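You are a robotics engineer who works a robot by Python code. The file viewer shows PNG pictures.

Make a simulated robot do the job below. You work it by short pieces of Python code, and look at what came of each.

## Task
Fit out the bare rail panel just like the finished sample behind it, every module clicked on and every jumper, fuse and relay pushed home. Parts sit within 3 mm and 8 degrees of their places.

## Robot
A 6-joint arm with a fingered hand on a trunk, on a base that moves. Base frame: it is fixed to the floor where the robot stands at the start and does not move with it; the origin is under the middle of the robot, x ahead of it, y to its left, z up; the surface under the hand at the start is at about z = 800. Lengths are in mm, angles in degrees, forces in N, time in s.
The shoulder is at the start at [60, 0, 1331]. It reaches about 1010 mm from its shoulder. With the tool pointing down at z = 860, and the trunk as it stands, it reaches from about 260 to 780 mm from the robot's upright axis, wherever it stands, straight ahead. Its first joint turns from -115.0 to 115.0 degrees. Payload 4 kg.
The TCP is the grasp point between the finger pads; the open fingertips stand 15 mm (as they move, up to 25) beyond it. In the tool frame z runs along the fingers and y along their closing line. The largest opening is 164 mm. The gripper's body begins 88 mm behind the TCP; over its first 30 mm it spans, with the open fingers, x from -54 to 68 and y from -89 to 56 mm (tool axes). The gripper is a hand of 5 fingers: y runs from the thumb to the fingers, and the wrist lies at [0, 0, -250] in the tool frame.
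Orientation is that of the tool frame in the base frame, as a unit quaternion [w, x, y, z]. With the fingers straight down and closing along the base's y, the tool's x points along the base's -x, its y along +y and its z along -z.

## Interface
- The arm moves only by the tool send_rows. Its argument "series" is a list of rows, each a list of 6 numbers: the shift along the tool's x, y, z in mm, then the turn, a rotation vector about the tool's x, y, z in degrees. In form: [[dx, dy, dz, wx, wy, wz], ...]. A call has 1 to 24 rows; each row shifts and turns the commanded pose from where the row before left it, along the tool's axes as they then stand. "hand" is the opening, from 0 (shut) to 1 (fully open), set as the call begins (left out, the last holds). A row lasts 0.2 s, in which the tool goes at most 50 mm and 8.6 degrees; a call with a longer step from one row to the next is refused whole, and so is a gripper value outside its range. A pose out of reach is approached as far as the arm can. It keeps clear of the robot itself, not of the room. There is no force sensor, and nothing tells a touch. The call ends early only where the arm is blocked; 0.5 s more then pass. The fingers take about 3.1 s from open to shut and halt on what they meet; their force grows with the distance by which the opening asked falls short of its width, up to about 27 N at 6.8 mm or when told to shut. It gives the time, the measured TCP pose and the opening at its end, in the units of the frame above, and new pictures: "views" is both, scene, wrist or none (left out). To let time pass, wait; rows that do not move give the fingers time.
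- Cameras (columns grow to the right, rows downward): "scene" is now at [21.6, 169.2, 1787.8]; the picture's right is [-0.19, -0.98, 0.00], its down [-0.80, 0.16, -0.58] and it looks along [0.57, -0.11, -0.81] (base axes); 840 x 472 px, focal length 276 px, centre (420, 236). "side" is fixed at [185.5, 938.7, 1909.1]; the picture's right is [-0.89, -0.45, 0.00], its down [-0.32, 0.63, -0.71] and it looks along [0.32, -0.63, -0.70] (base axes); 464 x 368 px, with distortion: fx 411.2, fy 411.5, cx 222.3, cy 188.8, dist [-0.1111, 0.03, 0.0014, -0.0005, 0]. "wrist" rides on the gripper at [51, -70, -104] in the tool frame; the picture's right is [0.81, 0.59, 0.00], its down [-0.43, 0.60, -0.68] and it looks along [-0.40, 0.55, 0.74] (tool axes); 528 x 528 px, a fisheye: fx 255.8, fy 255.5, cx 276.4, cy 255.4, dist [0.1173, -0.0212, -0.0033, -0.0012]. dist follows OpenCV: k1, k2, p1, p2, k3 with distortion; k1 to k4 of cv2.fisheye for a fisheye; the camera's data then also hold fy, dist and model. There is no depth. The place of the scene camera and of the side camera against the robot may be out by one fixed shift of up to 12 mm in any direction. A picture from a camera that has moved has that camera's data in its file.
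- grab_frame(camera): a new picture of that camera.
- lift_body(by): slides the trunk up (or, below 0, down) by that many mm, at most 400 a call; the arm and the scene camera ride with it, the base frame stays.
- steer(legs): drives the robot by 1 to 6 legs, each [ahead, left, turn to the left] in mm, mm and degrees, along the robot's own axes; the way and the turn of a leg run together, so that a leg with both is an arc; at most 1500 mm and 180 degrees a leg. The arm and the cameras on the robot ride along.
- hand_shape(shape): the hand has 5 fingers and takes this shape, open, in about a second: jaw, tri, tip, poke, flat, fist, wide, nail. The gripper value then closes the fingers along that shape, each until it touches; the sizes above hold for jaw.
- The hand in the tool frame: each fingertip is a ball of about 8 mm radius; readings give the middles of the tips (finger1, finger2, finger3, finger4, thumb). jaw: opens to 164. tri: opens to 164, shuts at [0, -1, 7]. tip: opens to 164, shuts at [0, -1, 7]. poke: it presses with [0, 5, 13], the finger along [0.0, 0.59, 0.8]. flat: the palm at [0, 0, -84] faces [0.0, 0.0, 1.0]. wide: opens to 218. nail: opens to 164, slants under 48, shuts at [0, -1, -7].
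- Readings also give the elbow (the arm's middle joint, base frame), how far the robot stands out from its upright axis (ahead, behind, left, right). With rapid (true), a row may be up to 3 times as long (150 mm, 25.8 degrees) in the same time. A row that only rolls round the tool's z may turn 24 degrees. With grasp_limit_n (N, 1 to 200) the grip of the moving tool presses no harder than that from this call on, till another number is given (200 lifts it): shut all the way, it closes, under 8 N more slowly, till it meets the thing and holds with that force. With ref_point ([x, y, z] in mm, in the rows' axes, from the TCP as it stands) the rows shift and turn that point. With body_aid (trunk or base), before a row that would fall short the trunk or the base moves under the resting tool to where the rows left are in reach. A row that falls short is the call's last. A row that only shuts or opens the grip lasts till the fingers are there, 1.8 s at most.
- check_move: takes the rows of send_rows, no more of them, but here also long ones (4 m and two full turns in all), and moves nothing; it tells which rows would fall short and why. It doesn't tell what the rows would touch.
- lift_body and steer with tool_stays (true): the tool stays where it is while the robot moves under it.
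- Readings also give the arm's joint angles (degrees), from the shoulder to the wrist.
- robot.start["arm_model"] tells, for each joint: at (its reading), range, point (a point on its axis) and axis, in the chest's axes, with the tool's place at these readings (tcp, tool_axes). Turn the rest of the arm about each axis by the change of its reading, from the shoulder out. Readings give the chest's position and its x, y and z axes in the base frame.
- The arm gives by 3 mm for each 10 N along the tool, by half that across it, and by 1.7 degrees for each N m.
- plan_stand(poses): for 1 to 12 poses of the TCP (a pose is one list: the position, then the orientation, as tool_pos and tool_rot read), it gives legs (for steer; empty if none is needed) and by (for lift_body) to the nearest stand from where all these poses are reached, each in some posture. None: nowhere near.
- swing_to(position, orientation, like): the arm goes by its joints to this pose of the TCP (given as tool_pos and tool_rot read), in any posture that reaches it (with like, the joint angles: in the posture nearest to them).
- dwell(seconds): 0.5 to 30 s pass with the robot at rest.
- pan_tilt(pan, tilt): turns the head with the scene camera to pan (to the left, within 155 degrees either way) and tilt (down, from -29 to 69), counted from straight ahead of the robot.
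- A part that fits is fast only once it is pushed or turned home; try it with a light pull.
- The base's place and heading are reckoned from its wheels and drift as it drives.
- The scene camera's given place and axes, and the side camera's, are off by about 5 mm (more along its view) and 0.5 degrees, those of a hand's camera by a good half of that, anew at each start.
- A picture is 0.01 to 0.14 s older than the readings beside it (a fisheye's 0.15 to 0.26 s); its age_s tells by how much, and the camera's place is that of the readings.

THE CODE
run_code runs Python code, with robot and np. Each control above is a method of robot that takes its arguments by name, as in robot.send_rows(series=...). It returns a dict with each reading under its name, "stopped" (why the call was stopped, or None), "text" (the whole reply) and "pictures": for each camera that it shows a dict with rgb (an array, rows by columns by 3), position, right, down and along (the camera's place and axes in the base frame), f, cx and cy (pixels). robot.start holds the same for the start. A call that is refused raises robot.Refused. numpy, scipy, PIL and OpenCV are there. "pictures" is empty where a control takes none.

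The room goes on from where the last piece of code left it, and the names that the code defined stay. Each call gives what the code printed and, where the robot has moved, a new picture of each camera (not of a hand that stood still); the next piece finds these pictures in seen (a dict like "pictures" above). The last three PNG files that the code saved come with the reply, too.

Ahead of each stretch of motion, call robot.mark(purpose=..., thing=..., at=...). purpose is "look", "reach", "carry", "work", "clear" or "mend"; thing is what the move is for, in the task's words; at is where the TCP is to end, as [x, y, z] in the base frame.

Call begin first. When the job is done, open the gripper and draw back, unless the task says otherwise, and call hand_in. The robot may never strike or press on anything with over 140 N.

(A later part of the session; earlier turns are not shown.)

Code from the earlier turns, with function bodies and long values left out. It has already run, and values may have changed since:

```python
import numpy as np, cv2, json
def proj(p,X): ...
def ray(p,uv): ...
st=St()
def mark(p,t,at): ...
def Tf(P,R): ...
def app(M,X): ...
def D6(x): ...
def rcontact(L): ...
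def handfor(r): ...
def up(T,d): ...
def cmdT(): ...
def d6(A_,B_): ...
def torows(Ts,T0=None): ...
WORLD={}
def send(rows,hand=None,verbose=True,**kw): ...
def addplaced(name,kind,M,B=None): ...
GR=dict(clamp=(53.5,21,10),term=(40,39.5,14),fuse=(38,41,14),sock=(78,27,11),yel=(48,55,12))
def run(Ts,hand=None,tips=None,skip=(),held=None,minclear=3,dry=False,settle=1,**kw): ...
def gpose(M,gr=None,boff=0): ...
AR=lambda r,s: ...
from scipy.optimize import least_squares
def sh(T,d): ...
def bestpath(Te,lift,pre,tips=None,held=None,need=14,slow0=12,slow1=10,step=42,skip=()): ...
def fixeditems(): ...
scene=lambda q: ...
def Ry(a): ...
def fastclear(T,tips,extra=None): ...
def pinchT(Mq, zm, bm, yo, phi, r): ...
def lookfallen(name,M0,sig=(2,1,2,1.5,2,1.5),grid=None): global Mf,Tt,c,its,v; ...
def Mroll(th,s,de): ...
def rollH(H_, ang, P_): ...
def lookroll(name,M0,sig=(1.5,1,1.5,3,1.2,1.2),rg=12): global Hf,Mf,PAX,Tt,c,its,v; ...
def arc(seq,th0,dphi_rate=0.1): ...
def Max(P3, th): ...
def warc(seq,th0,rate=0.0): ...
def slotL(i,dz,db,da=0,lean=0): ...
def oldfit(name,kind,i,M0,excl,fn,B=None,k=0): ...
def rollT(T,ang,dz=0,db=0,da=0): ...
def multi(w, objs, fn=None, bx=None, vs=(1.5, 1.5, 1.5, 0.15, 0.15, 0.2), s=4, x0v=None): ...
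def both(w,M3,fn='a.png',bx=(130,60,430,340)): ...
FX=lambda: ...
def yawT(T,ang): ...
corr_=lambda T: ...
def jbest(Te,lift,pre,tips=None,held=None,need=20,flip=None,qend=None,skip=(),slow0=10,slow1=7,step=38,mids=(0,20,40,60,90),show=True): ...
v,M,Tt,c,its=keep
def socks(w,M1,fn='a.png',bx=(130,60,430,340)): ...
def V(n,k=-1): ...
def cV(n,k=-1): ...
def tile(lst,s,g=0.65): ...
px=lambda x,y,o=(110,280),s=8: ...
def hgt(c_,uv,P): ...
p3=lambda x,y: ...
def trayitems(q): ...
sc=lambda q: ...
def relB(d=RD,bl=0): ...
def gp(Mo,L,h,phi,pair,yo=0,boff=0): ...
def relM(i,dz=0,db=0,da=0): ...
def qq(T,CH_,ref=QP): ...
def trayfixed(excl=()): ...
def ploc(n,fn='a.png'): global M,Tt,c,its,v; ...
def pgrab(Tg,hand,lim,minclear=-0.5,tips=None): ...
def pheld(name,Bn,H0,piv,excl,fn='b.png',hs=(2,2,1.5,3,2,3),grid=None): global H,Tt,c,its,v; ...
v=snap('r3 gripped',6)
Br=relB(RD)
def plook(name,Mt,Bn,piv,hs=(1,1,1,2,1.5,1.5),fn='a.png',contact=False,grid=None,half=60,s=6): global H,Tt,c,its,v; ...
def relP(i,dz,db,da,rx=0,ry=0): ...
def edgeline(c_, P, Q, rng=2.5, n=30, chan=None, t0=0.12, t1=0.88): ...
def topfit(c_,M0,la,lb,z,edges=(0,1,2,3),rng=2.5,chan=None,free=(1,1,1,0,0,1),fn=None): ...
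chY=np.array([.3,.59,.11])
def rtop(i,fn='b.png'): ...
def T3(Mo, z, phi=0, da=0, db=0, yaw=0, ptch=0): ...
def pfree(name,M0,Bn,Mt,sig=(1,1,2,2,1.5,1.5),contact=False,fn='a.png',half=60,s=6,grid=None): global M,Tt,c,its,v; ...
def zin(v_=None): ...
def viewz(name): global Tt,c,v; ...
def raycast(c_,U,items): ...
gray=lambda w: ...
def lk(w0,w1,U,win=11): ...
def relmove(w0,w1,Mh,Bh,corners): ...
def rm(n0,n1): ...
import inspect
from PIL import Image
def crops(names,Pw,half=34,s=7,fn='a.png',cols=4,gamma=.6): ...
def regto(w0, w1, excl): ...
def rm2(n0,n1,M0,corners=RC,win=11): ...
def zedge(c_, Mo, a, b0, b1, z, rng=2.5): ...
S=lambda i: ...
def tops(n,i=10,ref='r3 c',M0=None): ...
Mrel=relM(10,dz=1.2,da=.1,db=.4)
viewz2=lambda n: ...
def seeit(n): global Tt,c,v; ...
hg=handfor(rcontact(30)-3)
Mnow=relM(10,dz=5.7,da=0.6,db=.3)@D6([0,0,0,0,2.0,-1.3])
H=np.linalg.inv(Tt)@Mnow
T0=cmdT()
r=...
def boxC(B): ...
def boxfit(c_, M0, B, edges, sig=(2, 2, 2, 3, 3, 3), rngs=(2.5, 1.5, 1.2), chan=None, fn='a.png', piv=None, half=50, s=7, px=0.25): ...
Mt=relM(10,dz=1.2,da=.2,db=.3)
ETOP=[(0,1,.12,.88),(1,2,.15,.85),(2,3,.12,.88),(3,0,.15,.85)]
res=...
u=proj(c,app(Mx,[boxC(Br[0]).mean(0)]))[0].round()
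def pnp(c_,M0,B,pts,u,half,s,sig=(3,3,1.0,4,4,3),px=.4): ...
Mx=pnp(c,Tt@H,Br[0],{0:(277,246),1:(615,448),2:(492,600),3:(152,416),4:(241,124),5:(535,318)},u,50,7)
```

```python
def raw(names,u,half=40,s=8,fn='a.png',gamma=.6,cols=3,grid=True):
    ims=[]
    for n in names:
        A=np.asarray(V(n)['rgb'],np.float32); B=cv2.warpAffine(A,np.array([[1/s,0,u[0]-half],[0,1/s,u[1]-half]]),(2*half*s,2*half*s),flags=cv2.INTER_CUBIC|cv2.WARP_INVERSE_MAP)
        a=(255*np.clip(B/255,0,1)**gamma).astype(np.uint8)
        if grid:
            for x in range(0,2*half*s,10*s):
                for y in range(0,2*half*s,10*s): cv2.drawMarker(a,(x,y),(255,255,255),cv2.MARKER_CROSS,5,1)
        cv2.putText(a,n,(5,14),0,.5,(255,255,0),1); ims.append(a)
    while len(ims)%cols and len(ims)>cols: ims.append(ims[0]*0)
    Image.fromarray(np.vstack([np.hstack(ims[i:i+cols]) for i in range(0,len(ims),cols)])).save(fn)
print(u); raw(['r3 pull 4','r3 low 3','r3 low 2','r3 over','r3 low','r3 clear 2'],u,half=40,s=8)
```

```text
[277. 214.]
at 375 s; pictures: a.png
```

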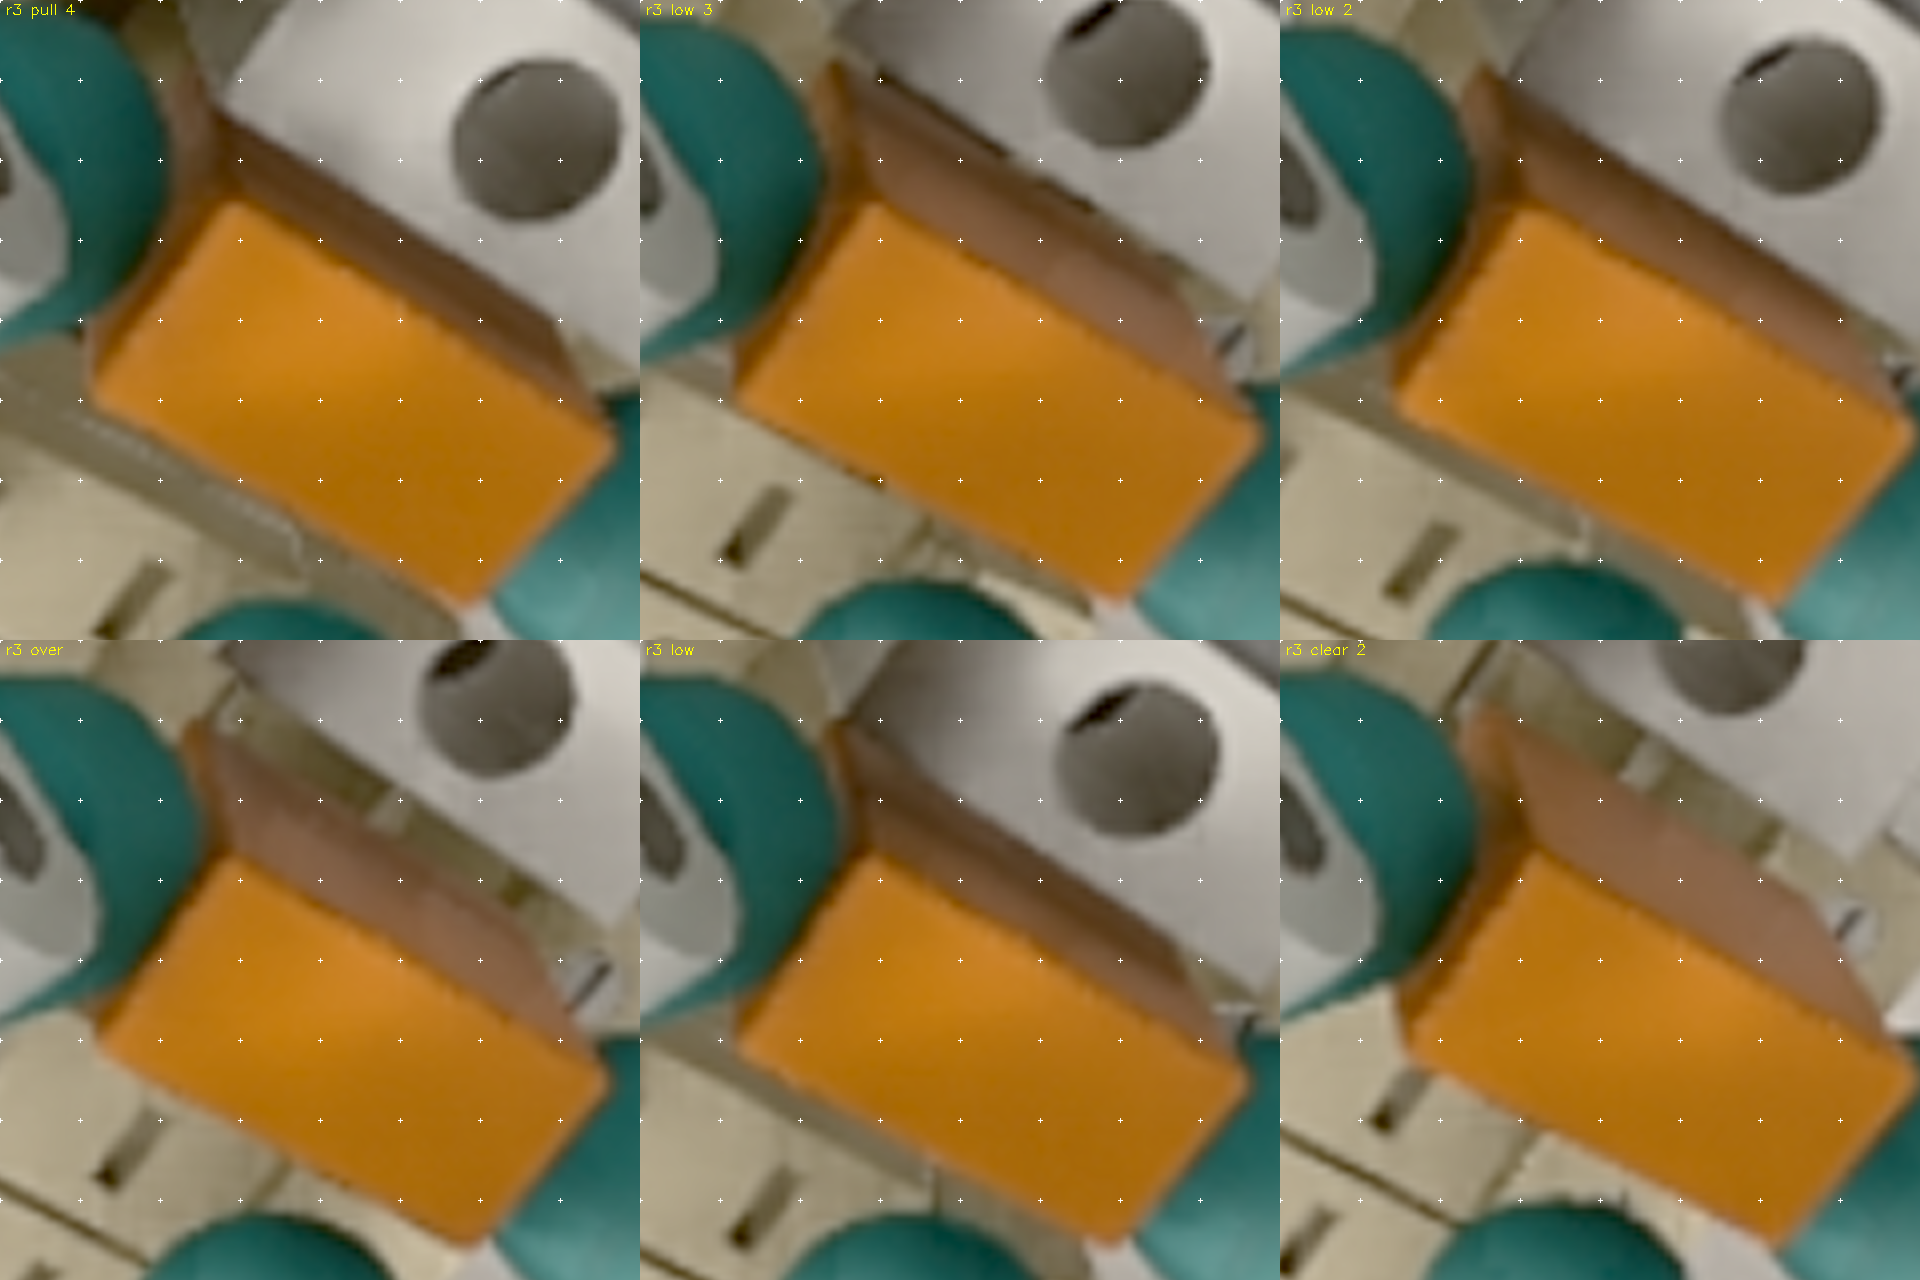

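```python
T0=cmdT(); e=np.array([-0.8,1.3,0]); mark('work','relay',st.P+[0,0,-18])
r=run([sh(T0,e+[0,0,-1.5]),sh(T0,e+[0,0,-4]),sh(T0,e+[0,0,-7]),sh(T0,e+[0,0,-10.5])],minclear=-3,settle=2); print(r['fingertips'])
seeit('r3 in 3'); tops('r3 in 3',M0=relM(10,dz=5,da=.5)); raw(['r3 low 3','r3 in 3'],u,half=40,s=8)
```

```text
4 rows; jmargin [51, 56, 19, 144, 58, 110] maxstep [0, 1, 0, 0, 0, 1] min|q6| 22 end [61, 39, 127, 20, 22, -62] | clear [(1.9, 'w1', 'f2', '12/12'), (11.6, 's1', 'f3', '12/12'), (12.3, 's2', 'th', '12/12')]
t 376.4 cmd [471.8  57.9 867.7] err [ 0.6 -0.7  0.5] rot [-0.04 -0.18  0.16] grip 31.0 chest z 1251.6
[[103.3, -33.5, -1.7], [13.4, 17.6, 6.0], [-12.3, 17.1, 5.8], [-106.6, -35.4, -4.5], [1.0, -23.4, 5.8]]
r3 in 3 true-cmd [-2.1 -0.7  0.5] reading [ 0.6 -0.7  0.5]
r3 in 3       | [ 3.38 -1.21  8.15] res 0.18 | [ 2.79 -0.68  6.98] res 0.24 | [ 2.9  -0.85  7.31] res 0.21 yaw -1.0 hand z 868.16
at 376 s; pictures: scene, wrist, side, a.png
```

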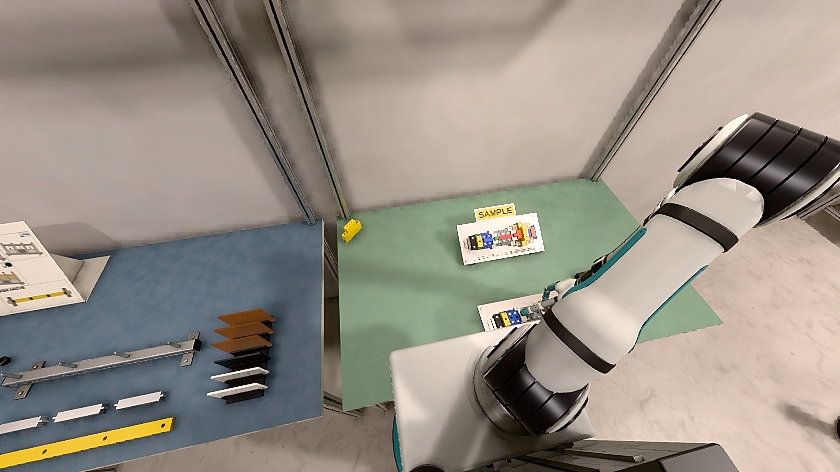

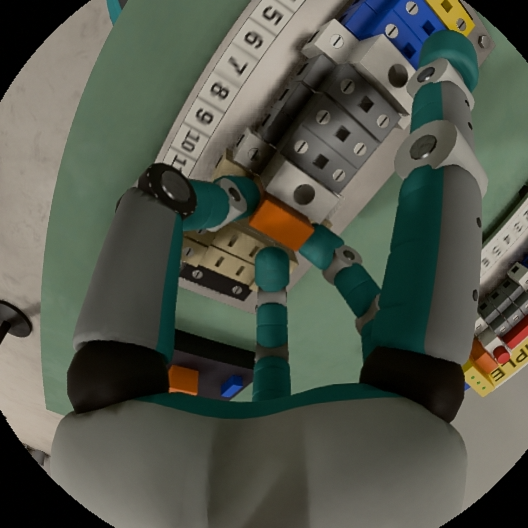

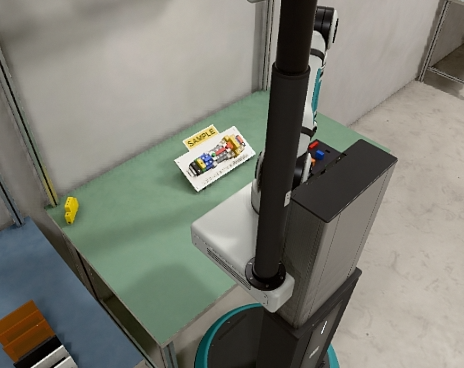

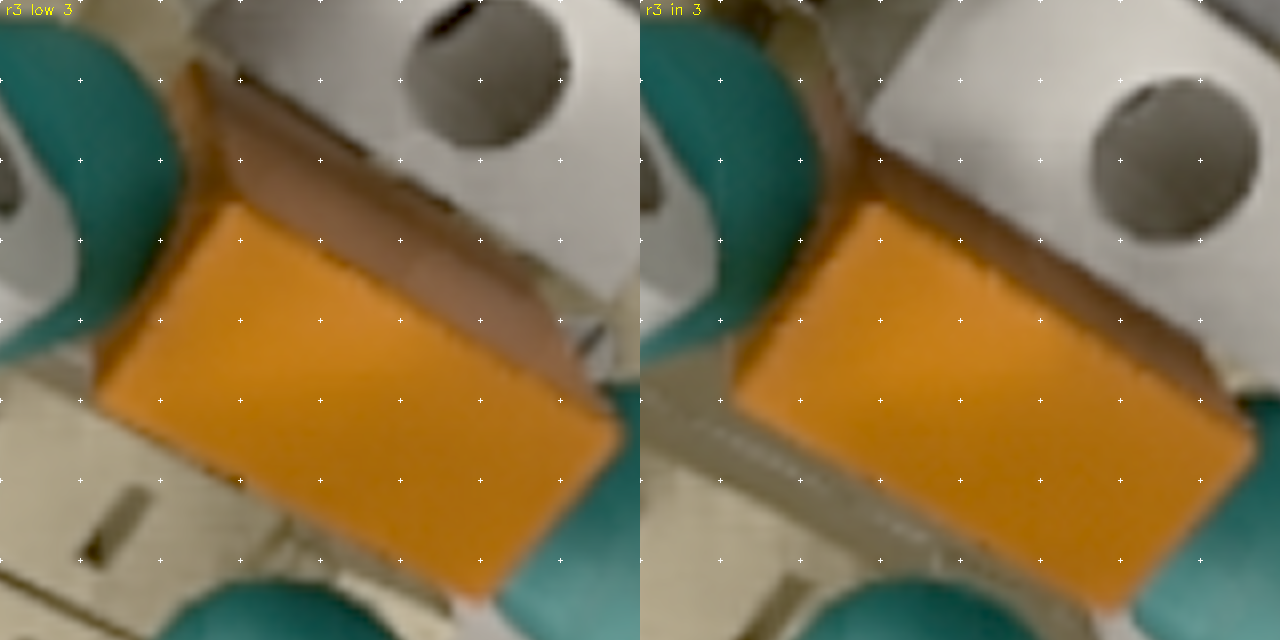

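```python
T0=cmdT(); e=np.array([1.6,-0.6,0])
r=run([sh(T0,e*.8+[0,0,-2]),sh(T0,e+[0,0,-4.8])],minclear=-3,settle=2); print(r['fingertips'])
seeit('r3 seat 3'); tops('r3 seat 3',M0=relM(10,dz=2,da=.5)); raw(['r3 in 3','r3 seat 3'],u,half=40,s=8)
```

```text
2 rows; jmargin [51, 58, 20, 144, 59, 110] maxstep [0, 0, 0, 0, 0, 1] min|q6| 22 end [61, 40, 127, 20, 22, -62] | clear [(2.2, 'w1', 'th', '2/6'), (6.6, 's1', 'f3', '6/6'), (7.5, 's2', 'th', '6/6')]
t 377.4 cmd [473.4  57.3 862.9] err [ 0.2 -0.3  0.5] rot [-0.04 -0.18  0.16] grip 31.0 chest z 1251.6
[[103.3, -33.5, -1.7], [13.4, 17.6, 6.0], [-12.3, 17.1, 5.8], [-106.6, -35.4, -4.5], [1.0, -23.4, 5.8]]
r3 seat 3 true-cmd [-2.  -0.8  1.4] reading [ 0.2 -0.3  0.5]
r3 seat 3     | [ 1.37 -0.12  3.25] res 0.21 | [0.95 0.27 2.45] res 0.18 | [0.99 0.18 2.61] res 0.18 yaw -0.8 hand z 864.30
at 377 s; pictures: scene, wrist, side, a.png
```

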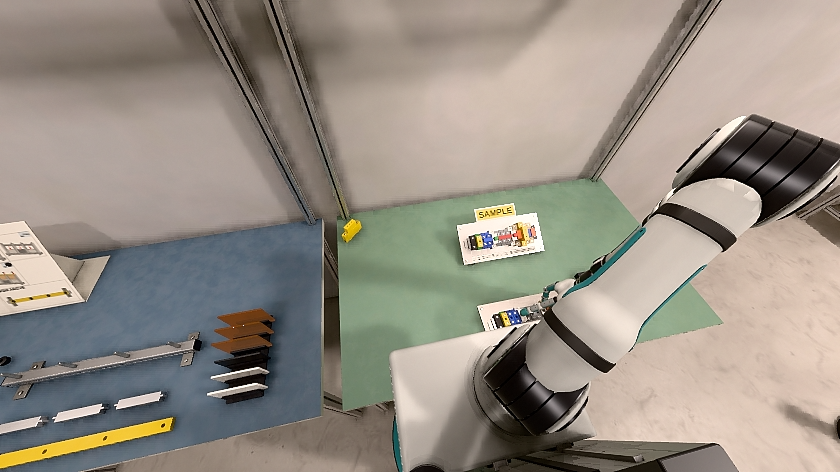

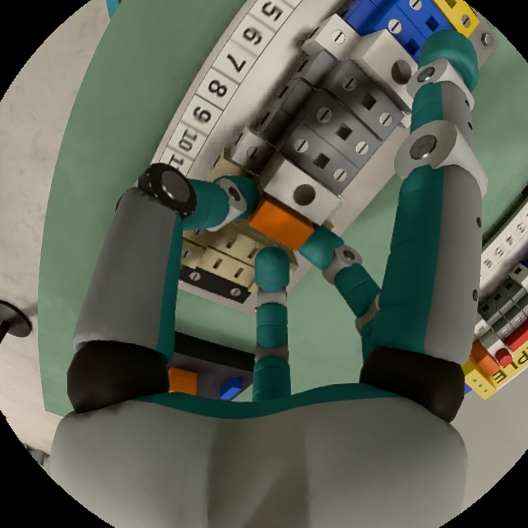

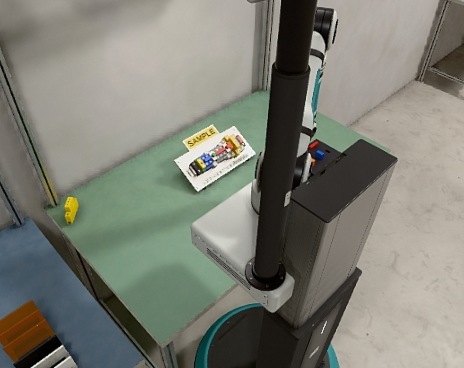

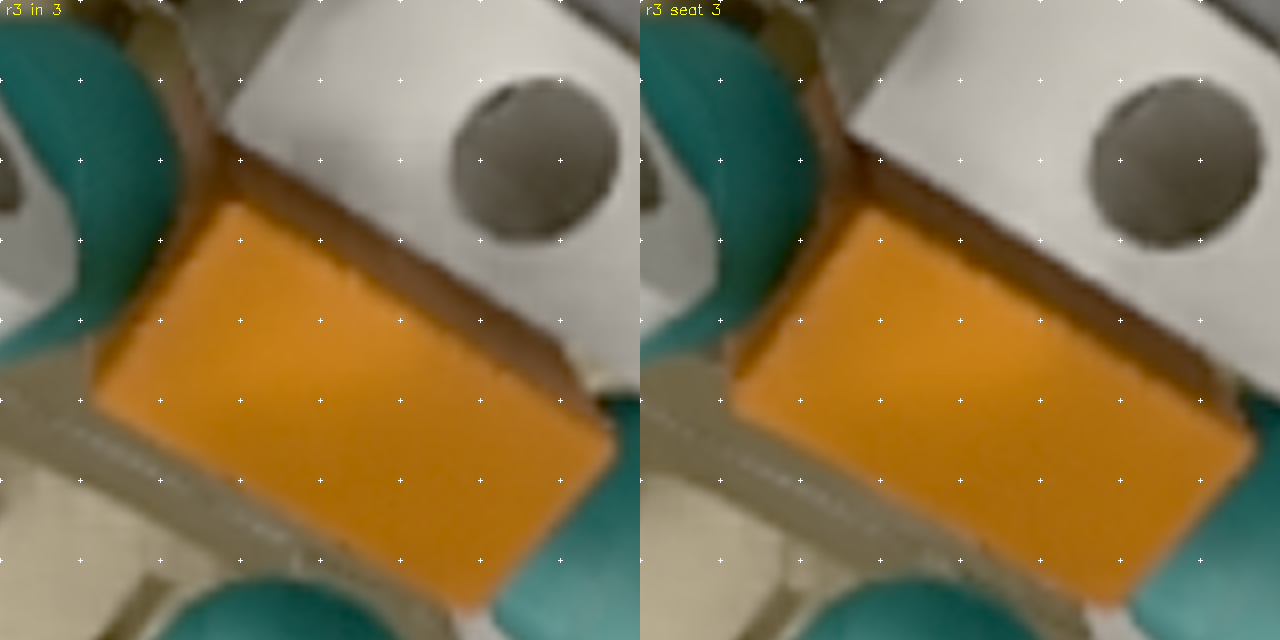

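```python
T0=cmdT()
r=run([T0,T0,sh(T0,[0.3,0,-2.5]),sh(T0,[0.5,0,-5])],hand=hg,grasp_limit_n=11,minclear=-8,settle=2); print(r['fingertips'])
seeit('r3 home 3'); tops('r3 home 3',M0=relM(10,dz=1.3,da=.3)); raw(['r3 seat 3','r3 home 3'],u,half=40,s=8)
```

```text
4 rows; jmargin [51, 58, 20, 143, 59, 109] maxstep [0, 0, 0, 0, 0, 1] min|q6| 21 end [61, 41, 127, 21, 21, -63] | clear [(2.1, 'w1', 'th', '12/12'), (2.3, 's1', 'f3', '12/12'), (2.5, 's2', 'th', '12/12')]
t 379.1 cmd [473.9  57.3 857.9] err [-0.5  0.5  4. ] rot [-0.04 -0.18  0.16] grip 28.6 chest z 1251.6
[[93.3, -29.9, 4.2], [11.7, 18.1, 5.7], [-7.6, 11.7, 2.8], [-90.5, -28.9, 4.2], [-0.6, -21.4, 6.0]]
r3 home 3 true-cmd [-2.7 -0.1  3.7] reading [-0.5  0.5  4. ]
r3 home 3     | [0.09 0.57 1.79] res 0.09 | [-0.34  0.89  0.94] res 0.17 | [-0.24  0.8   1.22] res 0.11 yaw -1.0 hand z 861.13
at 379 s; pictures: scene, wrist, side, a.png
```

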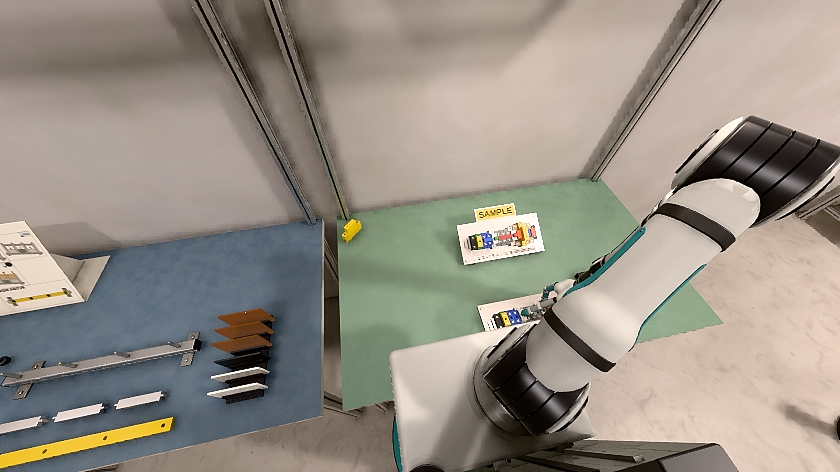

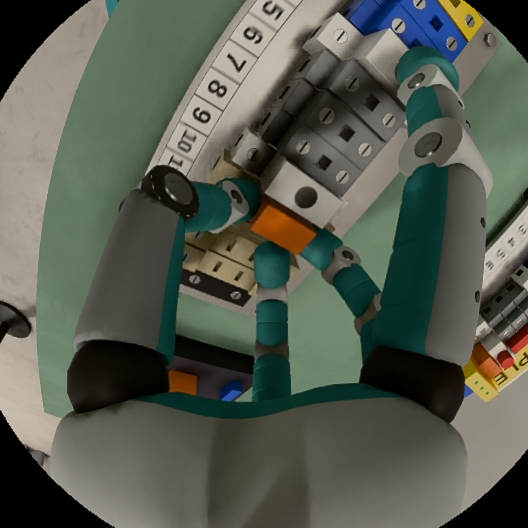

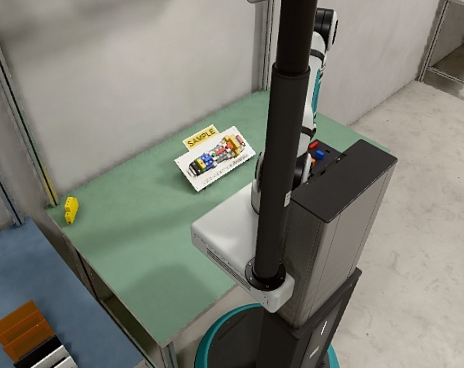

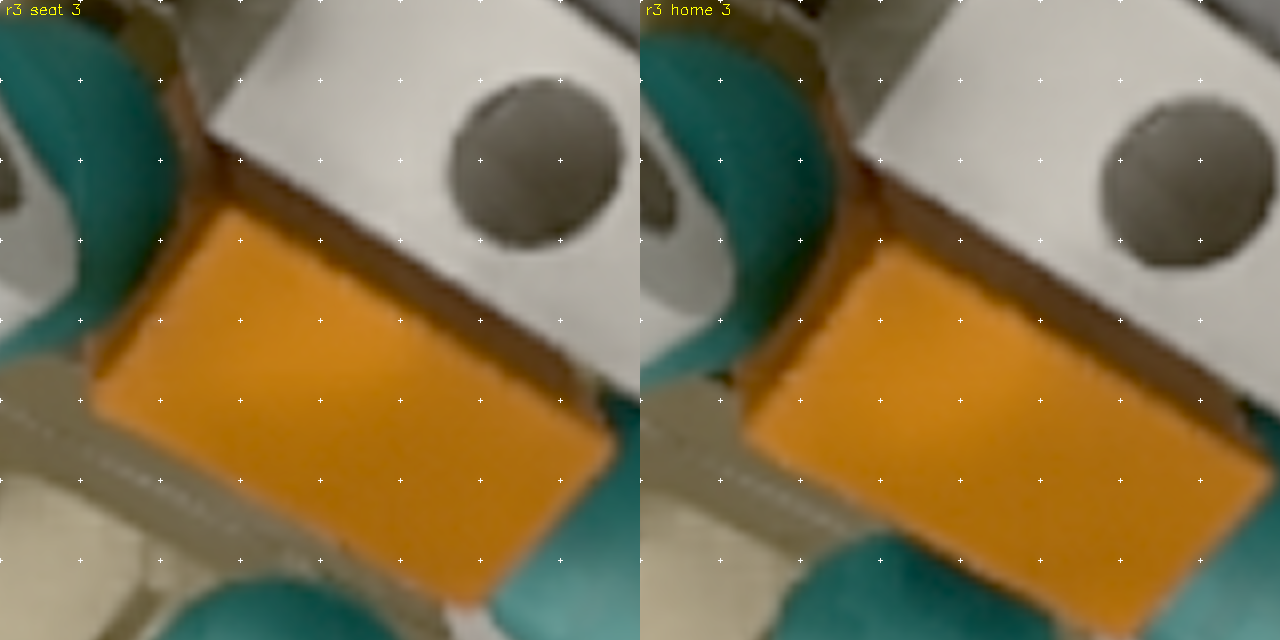

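```python
T0=cmdT(); ho=handfor(rcontact(30)+3)
r=send(torows([up(T0,1.5)]),hand=ho,verbose=False); r=send([[0]*6],hand=ho); print(r['fingertips'])
seeit('r3 free 3'); tops('r3 free 3',M0=relM(10,dz=1.3,da=0,db=.6))
print(app(np.linalg.inv(Mrel)@Tt,v['tips'][[1,2,4]]).round(1).tolist())
```

```text
t 380.5 cmd [473.9  57.3 859.4] err [-0.2  1.1  0.7] rot [-0.04 -0.18  0.16] grip 39.2 chest z 1251.6
[[93.3, -29.9, 4.2], [14.3, 20.9, 5.7], [-10.4, 15.7, 2.3], [-91.0, -29.0, 5.3], [-0.4, -26.9, 6.0]]
r3 free 3 true-cmd [-1.9  0.5  0.6] reading [-0.2  1.1  0.7]
r3 free 3     | [0.04 0.35 1.73] res 0.10 | [-0.21  0.57  1.31] res 0.16 | [-0.18  0.54  1.37] res 0.12 yaw -1.0 hand z 859.45
[[-23.9, -0.5, 17.6], [-11.4, 21.7, 16.3], [26.0, -1.2, 14.7]]
at 380 s; pictures: scene, wrist, side
```

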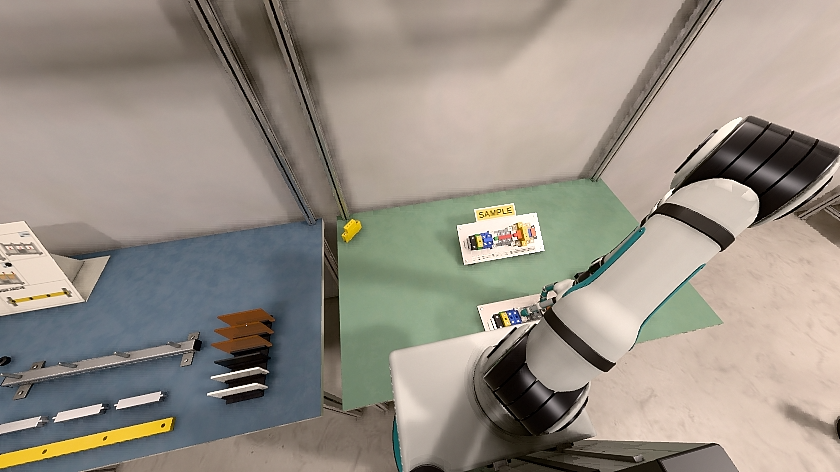

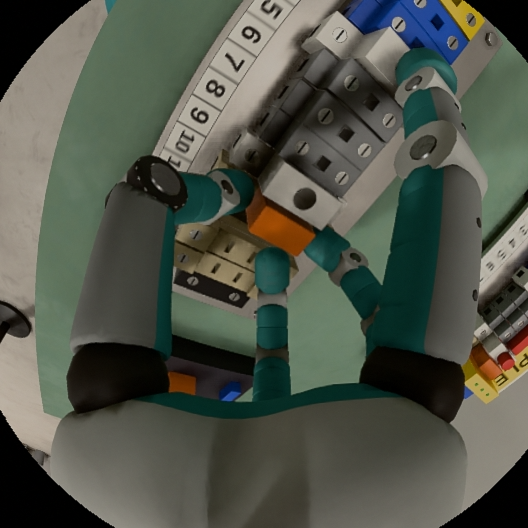

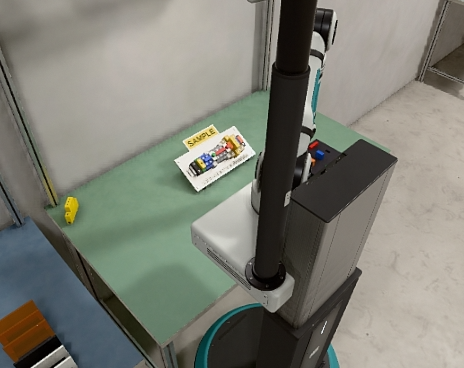

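```python
T0=sh(cmdT(),[0,-1.2,1.0]); hg=handfor(rcontact(30)-3)
r=send(torows([T0])+[[0]*6]*3,hand=hg,grasp_limit_n=1); print(r['fingertips'])
seeit('r3 pinch 5'); tops('r3 pinch 5',M0=relM(10,dz=1.3,da=0,db=.6))
r=run([up(T0,1.2),up(T0,2.4),up(T0,3.5)],minclear=-5,settle=2); print(r['fingertips'])
seeit('r3 pull 5'); tops('r3 pull 5',M0=relM(10,dz=3,da=0,db=.6)); rm2('r3 pinch 5','r3 pull 5',Mrel)
raw(['r3 free 3','r3 pinch 5','r3 pull 5'],u+[0,8],half=40,s=8)
```

```text
t 381.8 cmd [473.9  56.1 860.4] err [1.1 0.3 1.2] rot [-0.04 -0.18  0.16] grip 30.5 chest z 1251.6
[[110.2, -36.1, -7.7], [13.2, 18.2, 6.6], [-12.6, 17.5, 5.5], [-110.0, -35.8, -8.1], [-0.3, -24.1, 8.2]]
r3 pinch 5 true-cmd [-1.7 -0.2  1. ] reading [1.1 0.3 1.2]
r3 pinch 5    | [-0.37  0.69  1.49] res 0.11 | [-0.77  1.05  0.7 ] res 0.15 | [-0.69  0.95  0.94] res 0.09 yaw 0.5 hand z 861.01
3 rows; jmargin [51, 58, 20, 144, 59, 110] maxstep [0, 0, 0, 1, 0, 1] min|q6| 22 end [61, 40, 127, 20, 22, -62] | clear [(2.7, 'w1', 'th', '1/9'), (3.1, 's2', 'th', '1/9'), (4.3, 's1', 'f3', '1/9')]
t 383.0 cmd [473.9  56.1 863.9] err [-0.3  0.6  0.9] rot [-0.04 -0.18  0.16] grip 28.8 chest z 1251.6
[[108.6, -35.7, -7.9], [12.5, 18.4, 7.5], [-12.0, 16.7, 6.3], [-108.5, -35.8, -7.9], [-0.1, -23.0, 6.5]]
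r3 pull 5 true-cmd [-1.8 -0.9  0.5] reading [-0.3  0.6  0.9]
r3 pull 5     | [-1.14  1.76  3.57] res 0.11 | [-1.5   2.08  2.88] res 0.17 | [-1.45  2.    3.06] res 0.11 yaw 0.6 hand z 864.47
r3 pinch 5 -> r3 pull 5 n 173 res 0.09 hand moved [-0.19 -0.27  3.46] px vs fixed [[0.7900000214576721, 4.460000038146973], [1.600000023841858, 2.5299999713897705], [1.0499999523162842, 3.8299999237060547], [-0.2800000011920929, 4.960000038146973]] px per mm (a,b,z) [[-1.79, -1.06], [-1.22, 1.71], [0.26, 0.84]]
at 383 s; pictures: scene, wrist, side, a.png
```

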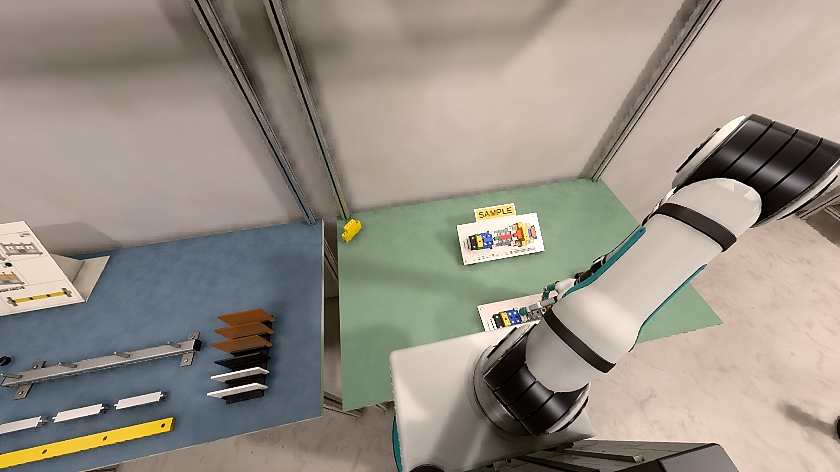

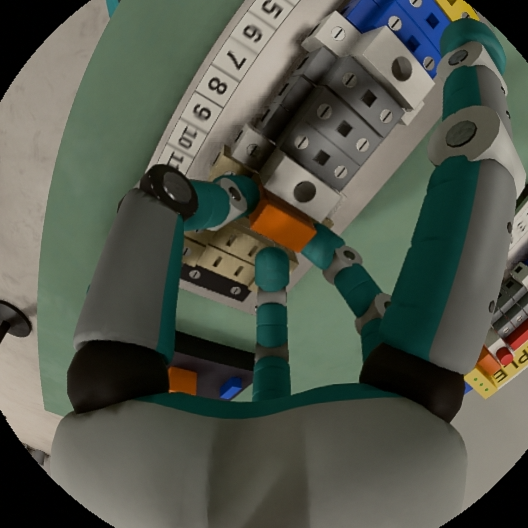

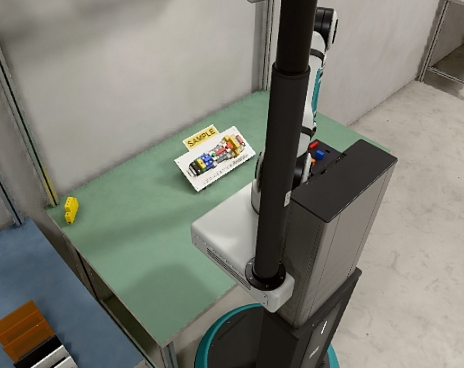

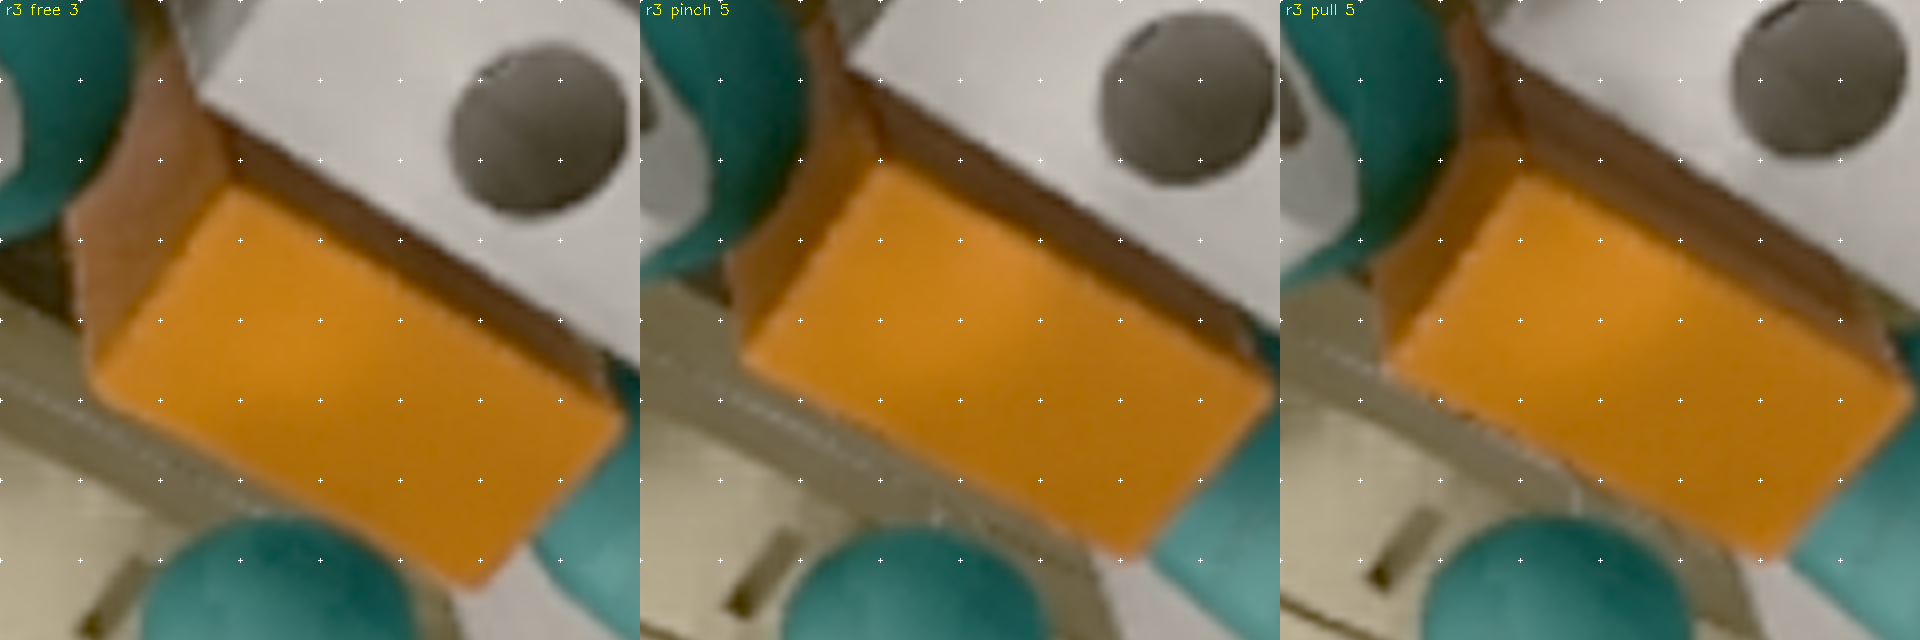

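```python
Ms2_=WORLD['s2'][0]
Pw=app(Ms2_,[[32,0,33.]])[0]
crops(['r3 repinched','r3 pulled 3','r3 clear 2','r3 free 2','r3 low 3','r3 pull 5'],Pw,half=36,s=8,cols=3,fn='a.png')
Pw=app(Ms2_,[[0,0,30.]])[0]
crops(['s2 standing','s2 press','s3 pushed','s2 again','s2 repress','s2 after'],Pw,half=75,s=4,cols=3,fn='b.png')
```

```text
at 383 s; pictures: a.png, b.png
```

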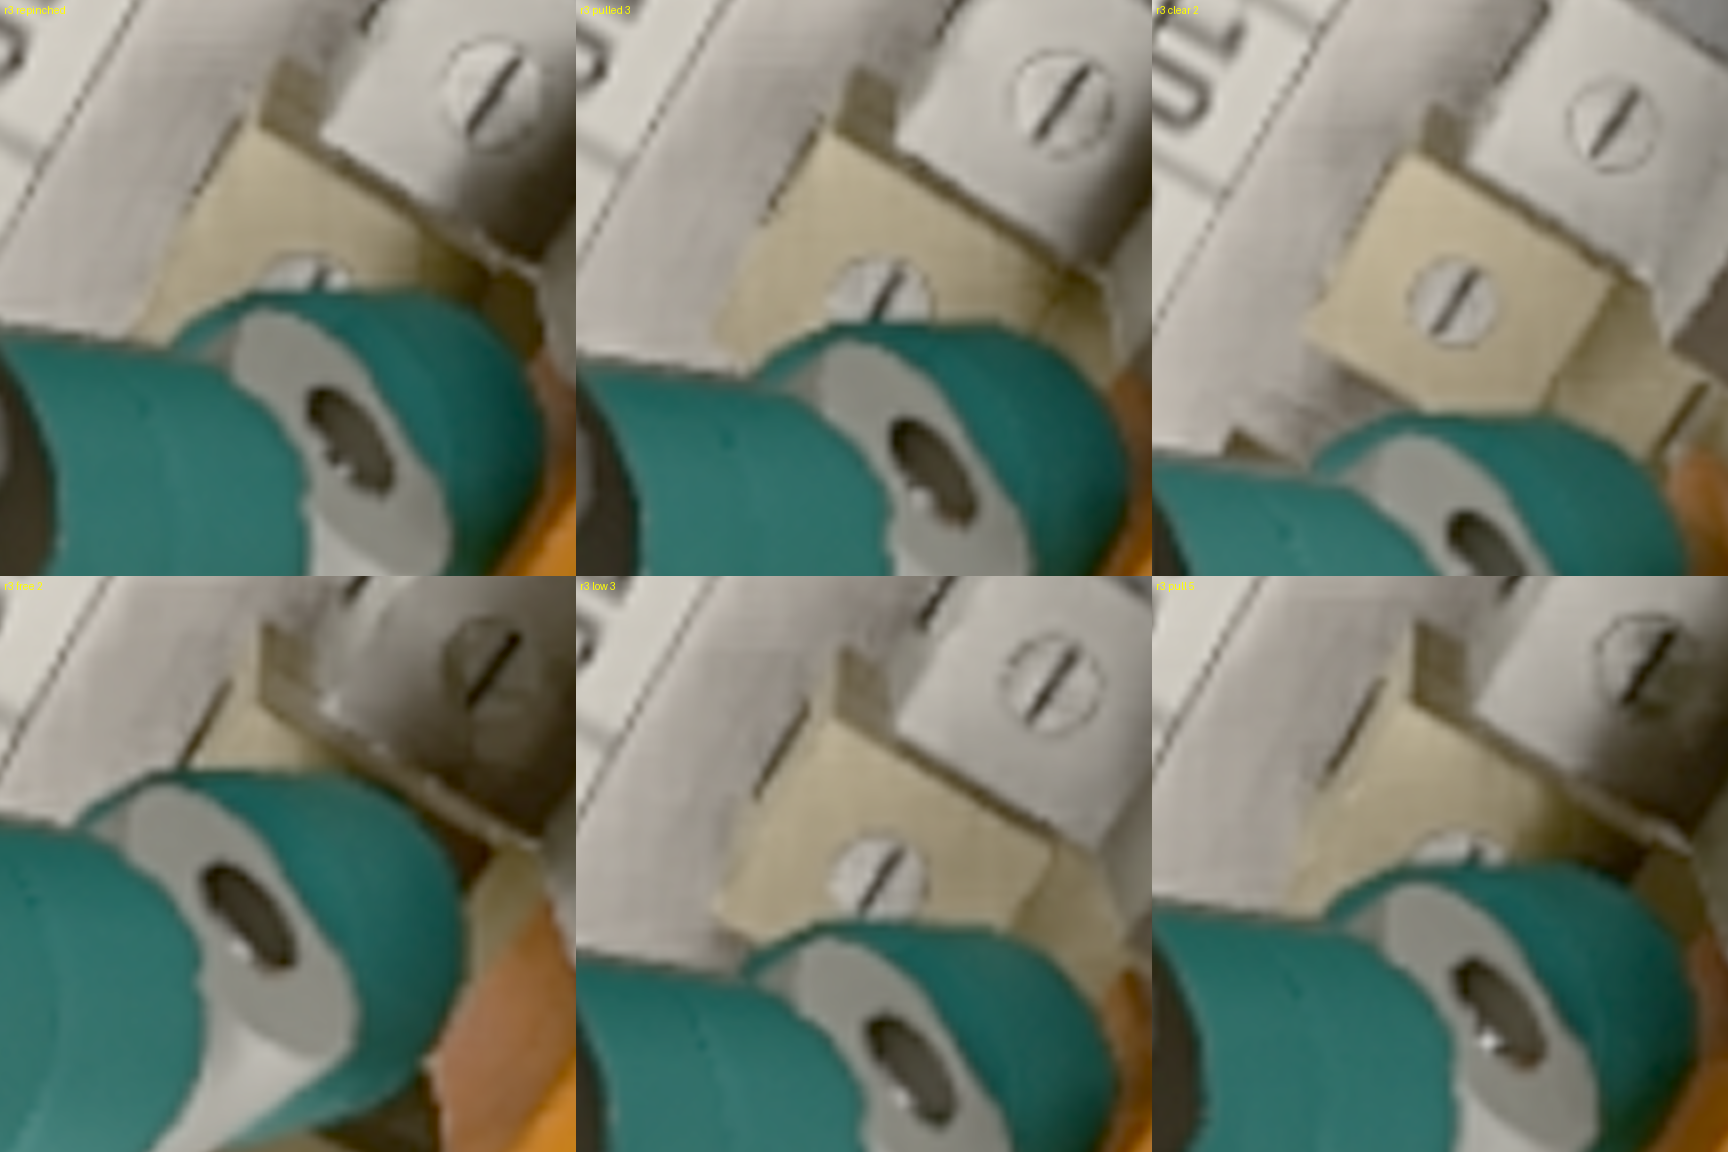

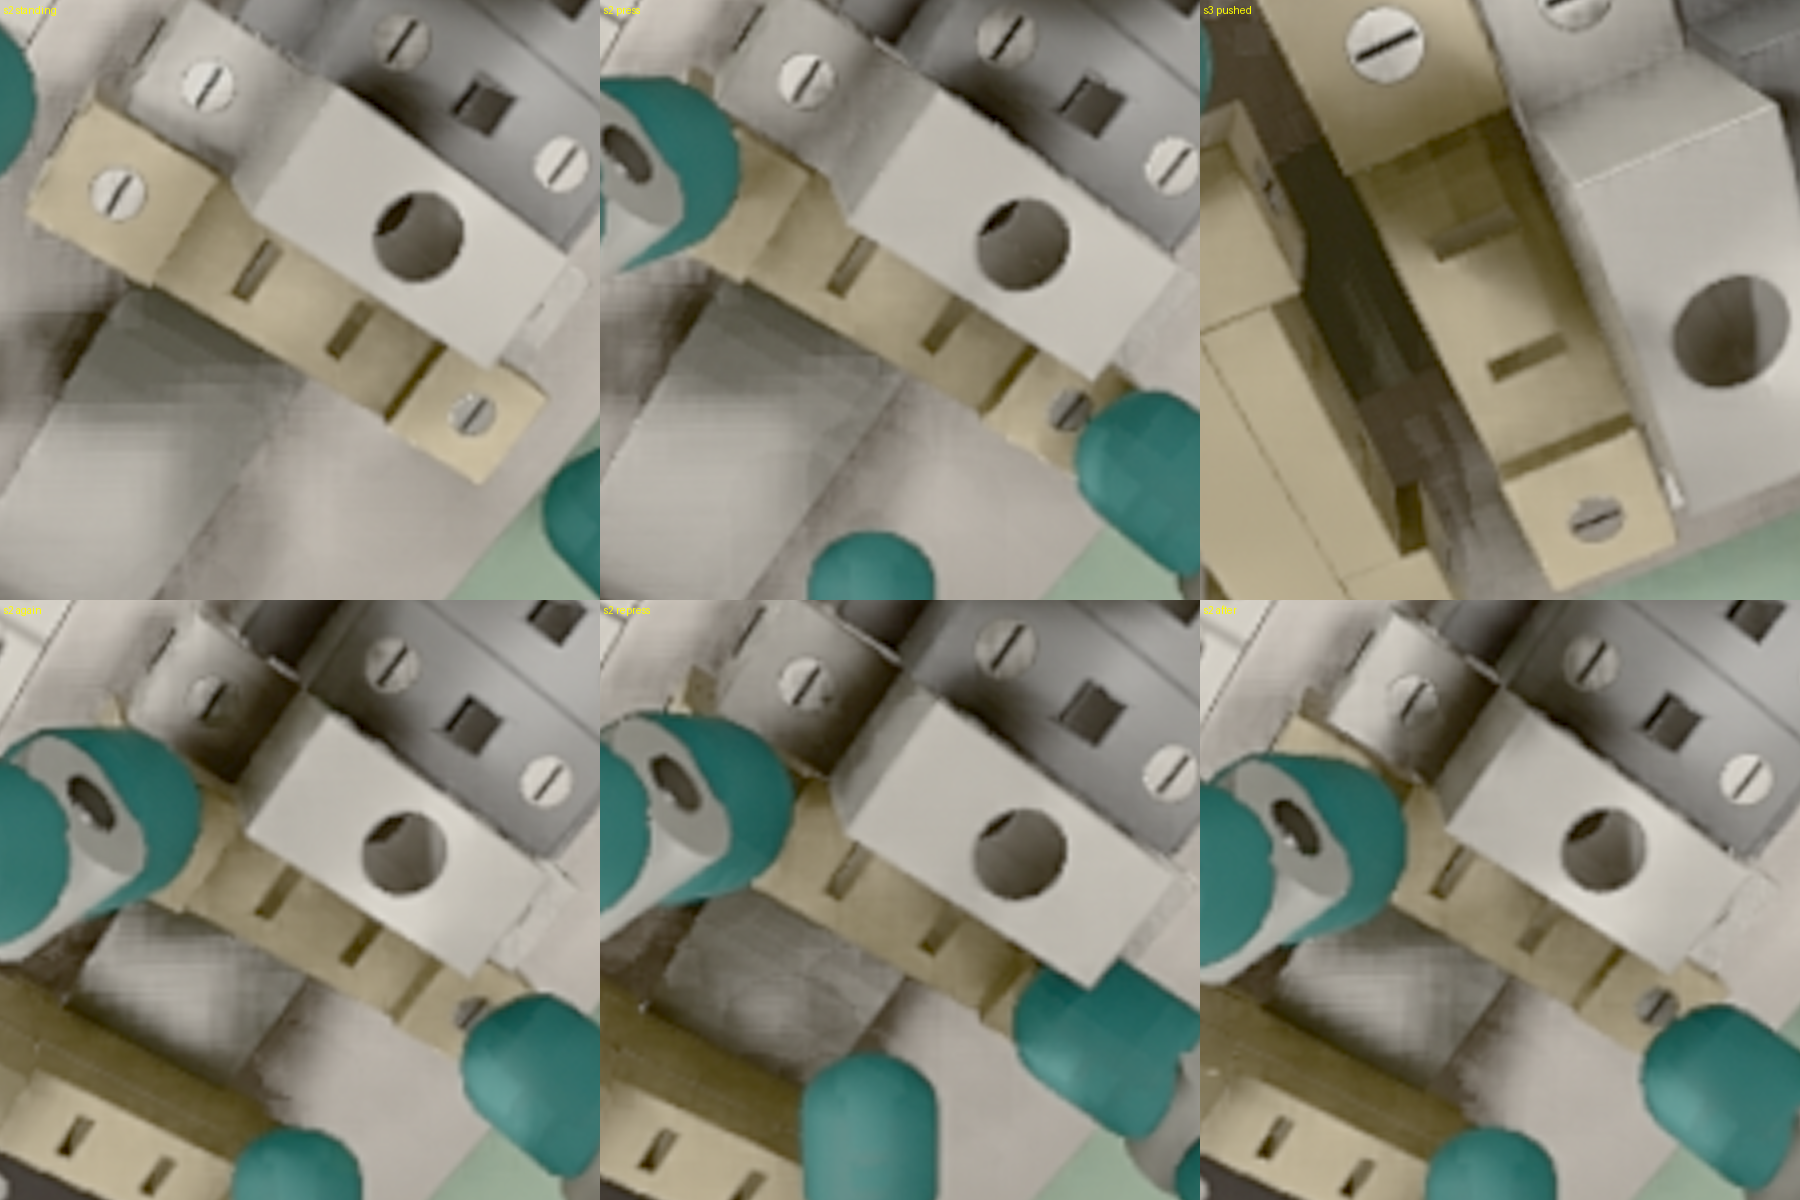

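```python
T0=cmdT(); mark('work','relay',st.P+[0,0,-7])
r=run([sh(T0,[-.6,.7,-2]),sh(T0,[-.8,1,-3.8]),sh(T0,[-.8,1,-5.5]),sh(T0,[-.8,1,-7.5])],hand=hg,grasp_limit_n=11,minclear=-8,settle=1); print(r['fingertips'])
mark('clear','relay',st.P+[0,0,30]); T0=cmdT(); ho=handfor(rcontact(30)+5)
r=send(torows([up(T0,2)]),hand=ho,verbose=False); r=send([[0]*6],hand=ho); print(r['fingertips'])
seeit('r3 free 4'); tops('r3 free 4',M0=relM(10,dz=1.3,da=0,db=.6))
Mrel=relM(10,dz=1.2,da=-.1,db=.5); addplaced('r3','relay',Mrel,Br)
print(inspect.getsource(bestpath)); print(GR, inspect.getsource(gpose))
```

```text
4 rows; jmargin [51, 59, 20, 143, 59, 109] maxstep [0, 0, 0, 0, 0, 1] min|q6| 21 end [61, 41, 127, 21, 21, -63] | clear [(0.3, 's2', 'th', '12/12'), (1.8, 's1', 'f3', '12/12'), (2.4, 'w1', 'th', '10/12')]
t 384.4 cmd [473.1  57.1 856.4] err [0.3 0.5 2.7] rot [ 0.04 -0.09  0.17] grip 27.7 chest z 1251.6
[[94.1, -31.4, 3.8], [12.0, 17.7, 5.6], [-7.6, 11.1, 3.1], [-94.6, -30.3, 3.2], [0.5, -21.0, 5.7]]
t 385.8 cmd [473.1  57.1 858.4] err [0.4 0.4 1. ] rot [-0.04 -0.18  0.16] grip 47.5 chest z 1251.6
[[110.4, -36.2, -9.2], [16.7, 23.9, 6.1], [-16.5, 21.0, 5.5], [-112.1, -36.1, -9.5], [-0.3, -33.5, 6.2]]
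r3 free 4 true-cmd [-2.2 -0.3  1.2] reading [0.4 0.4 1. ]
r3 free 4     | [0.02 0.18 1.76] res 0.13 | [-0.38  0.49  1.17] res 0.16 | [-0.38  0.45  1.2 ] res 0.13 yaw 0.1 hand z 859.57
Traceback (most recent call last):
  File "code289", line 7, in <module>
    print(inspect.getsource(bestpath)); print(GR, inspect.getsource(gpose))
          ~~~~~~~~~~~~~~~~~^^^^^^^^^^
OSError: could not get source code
at 386 s; pictures: scene, wrist, side
```

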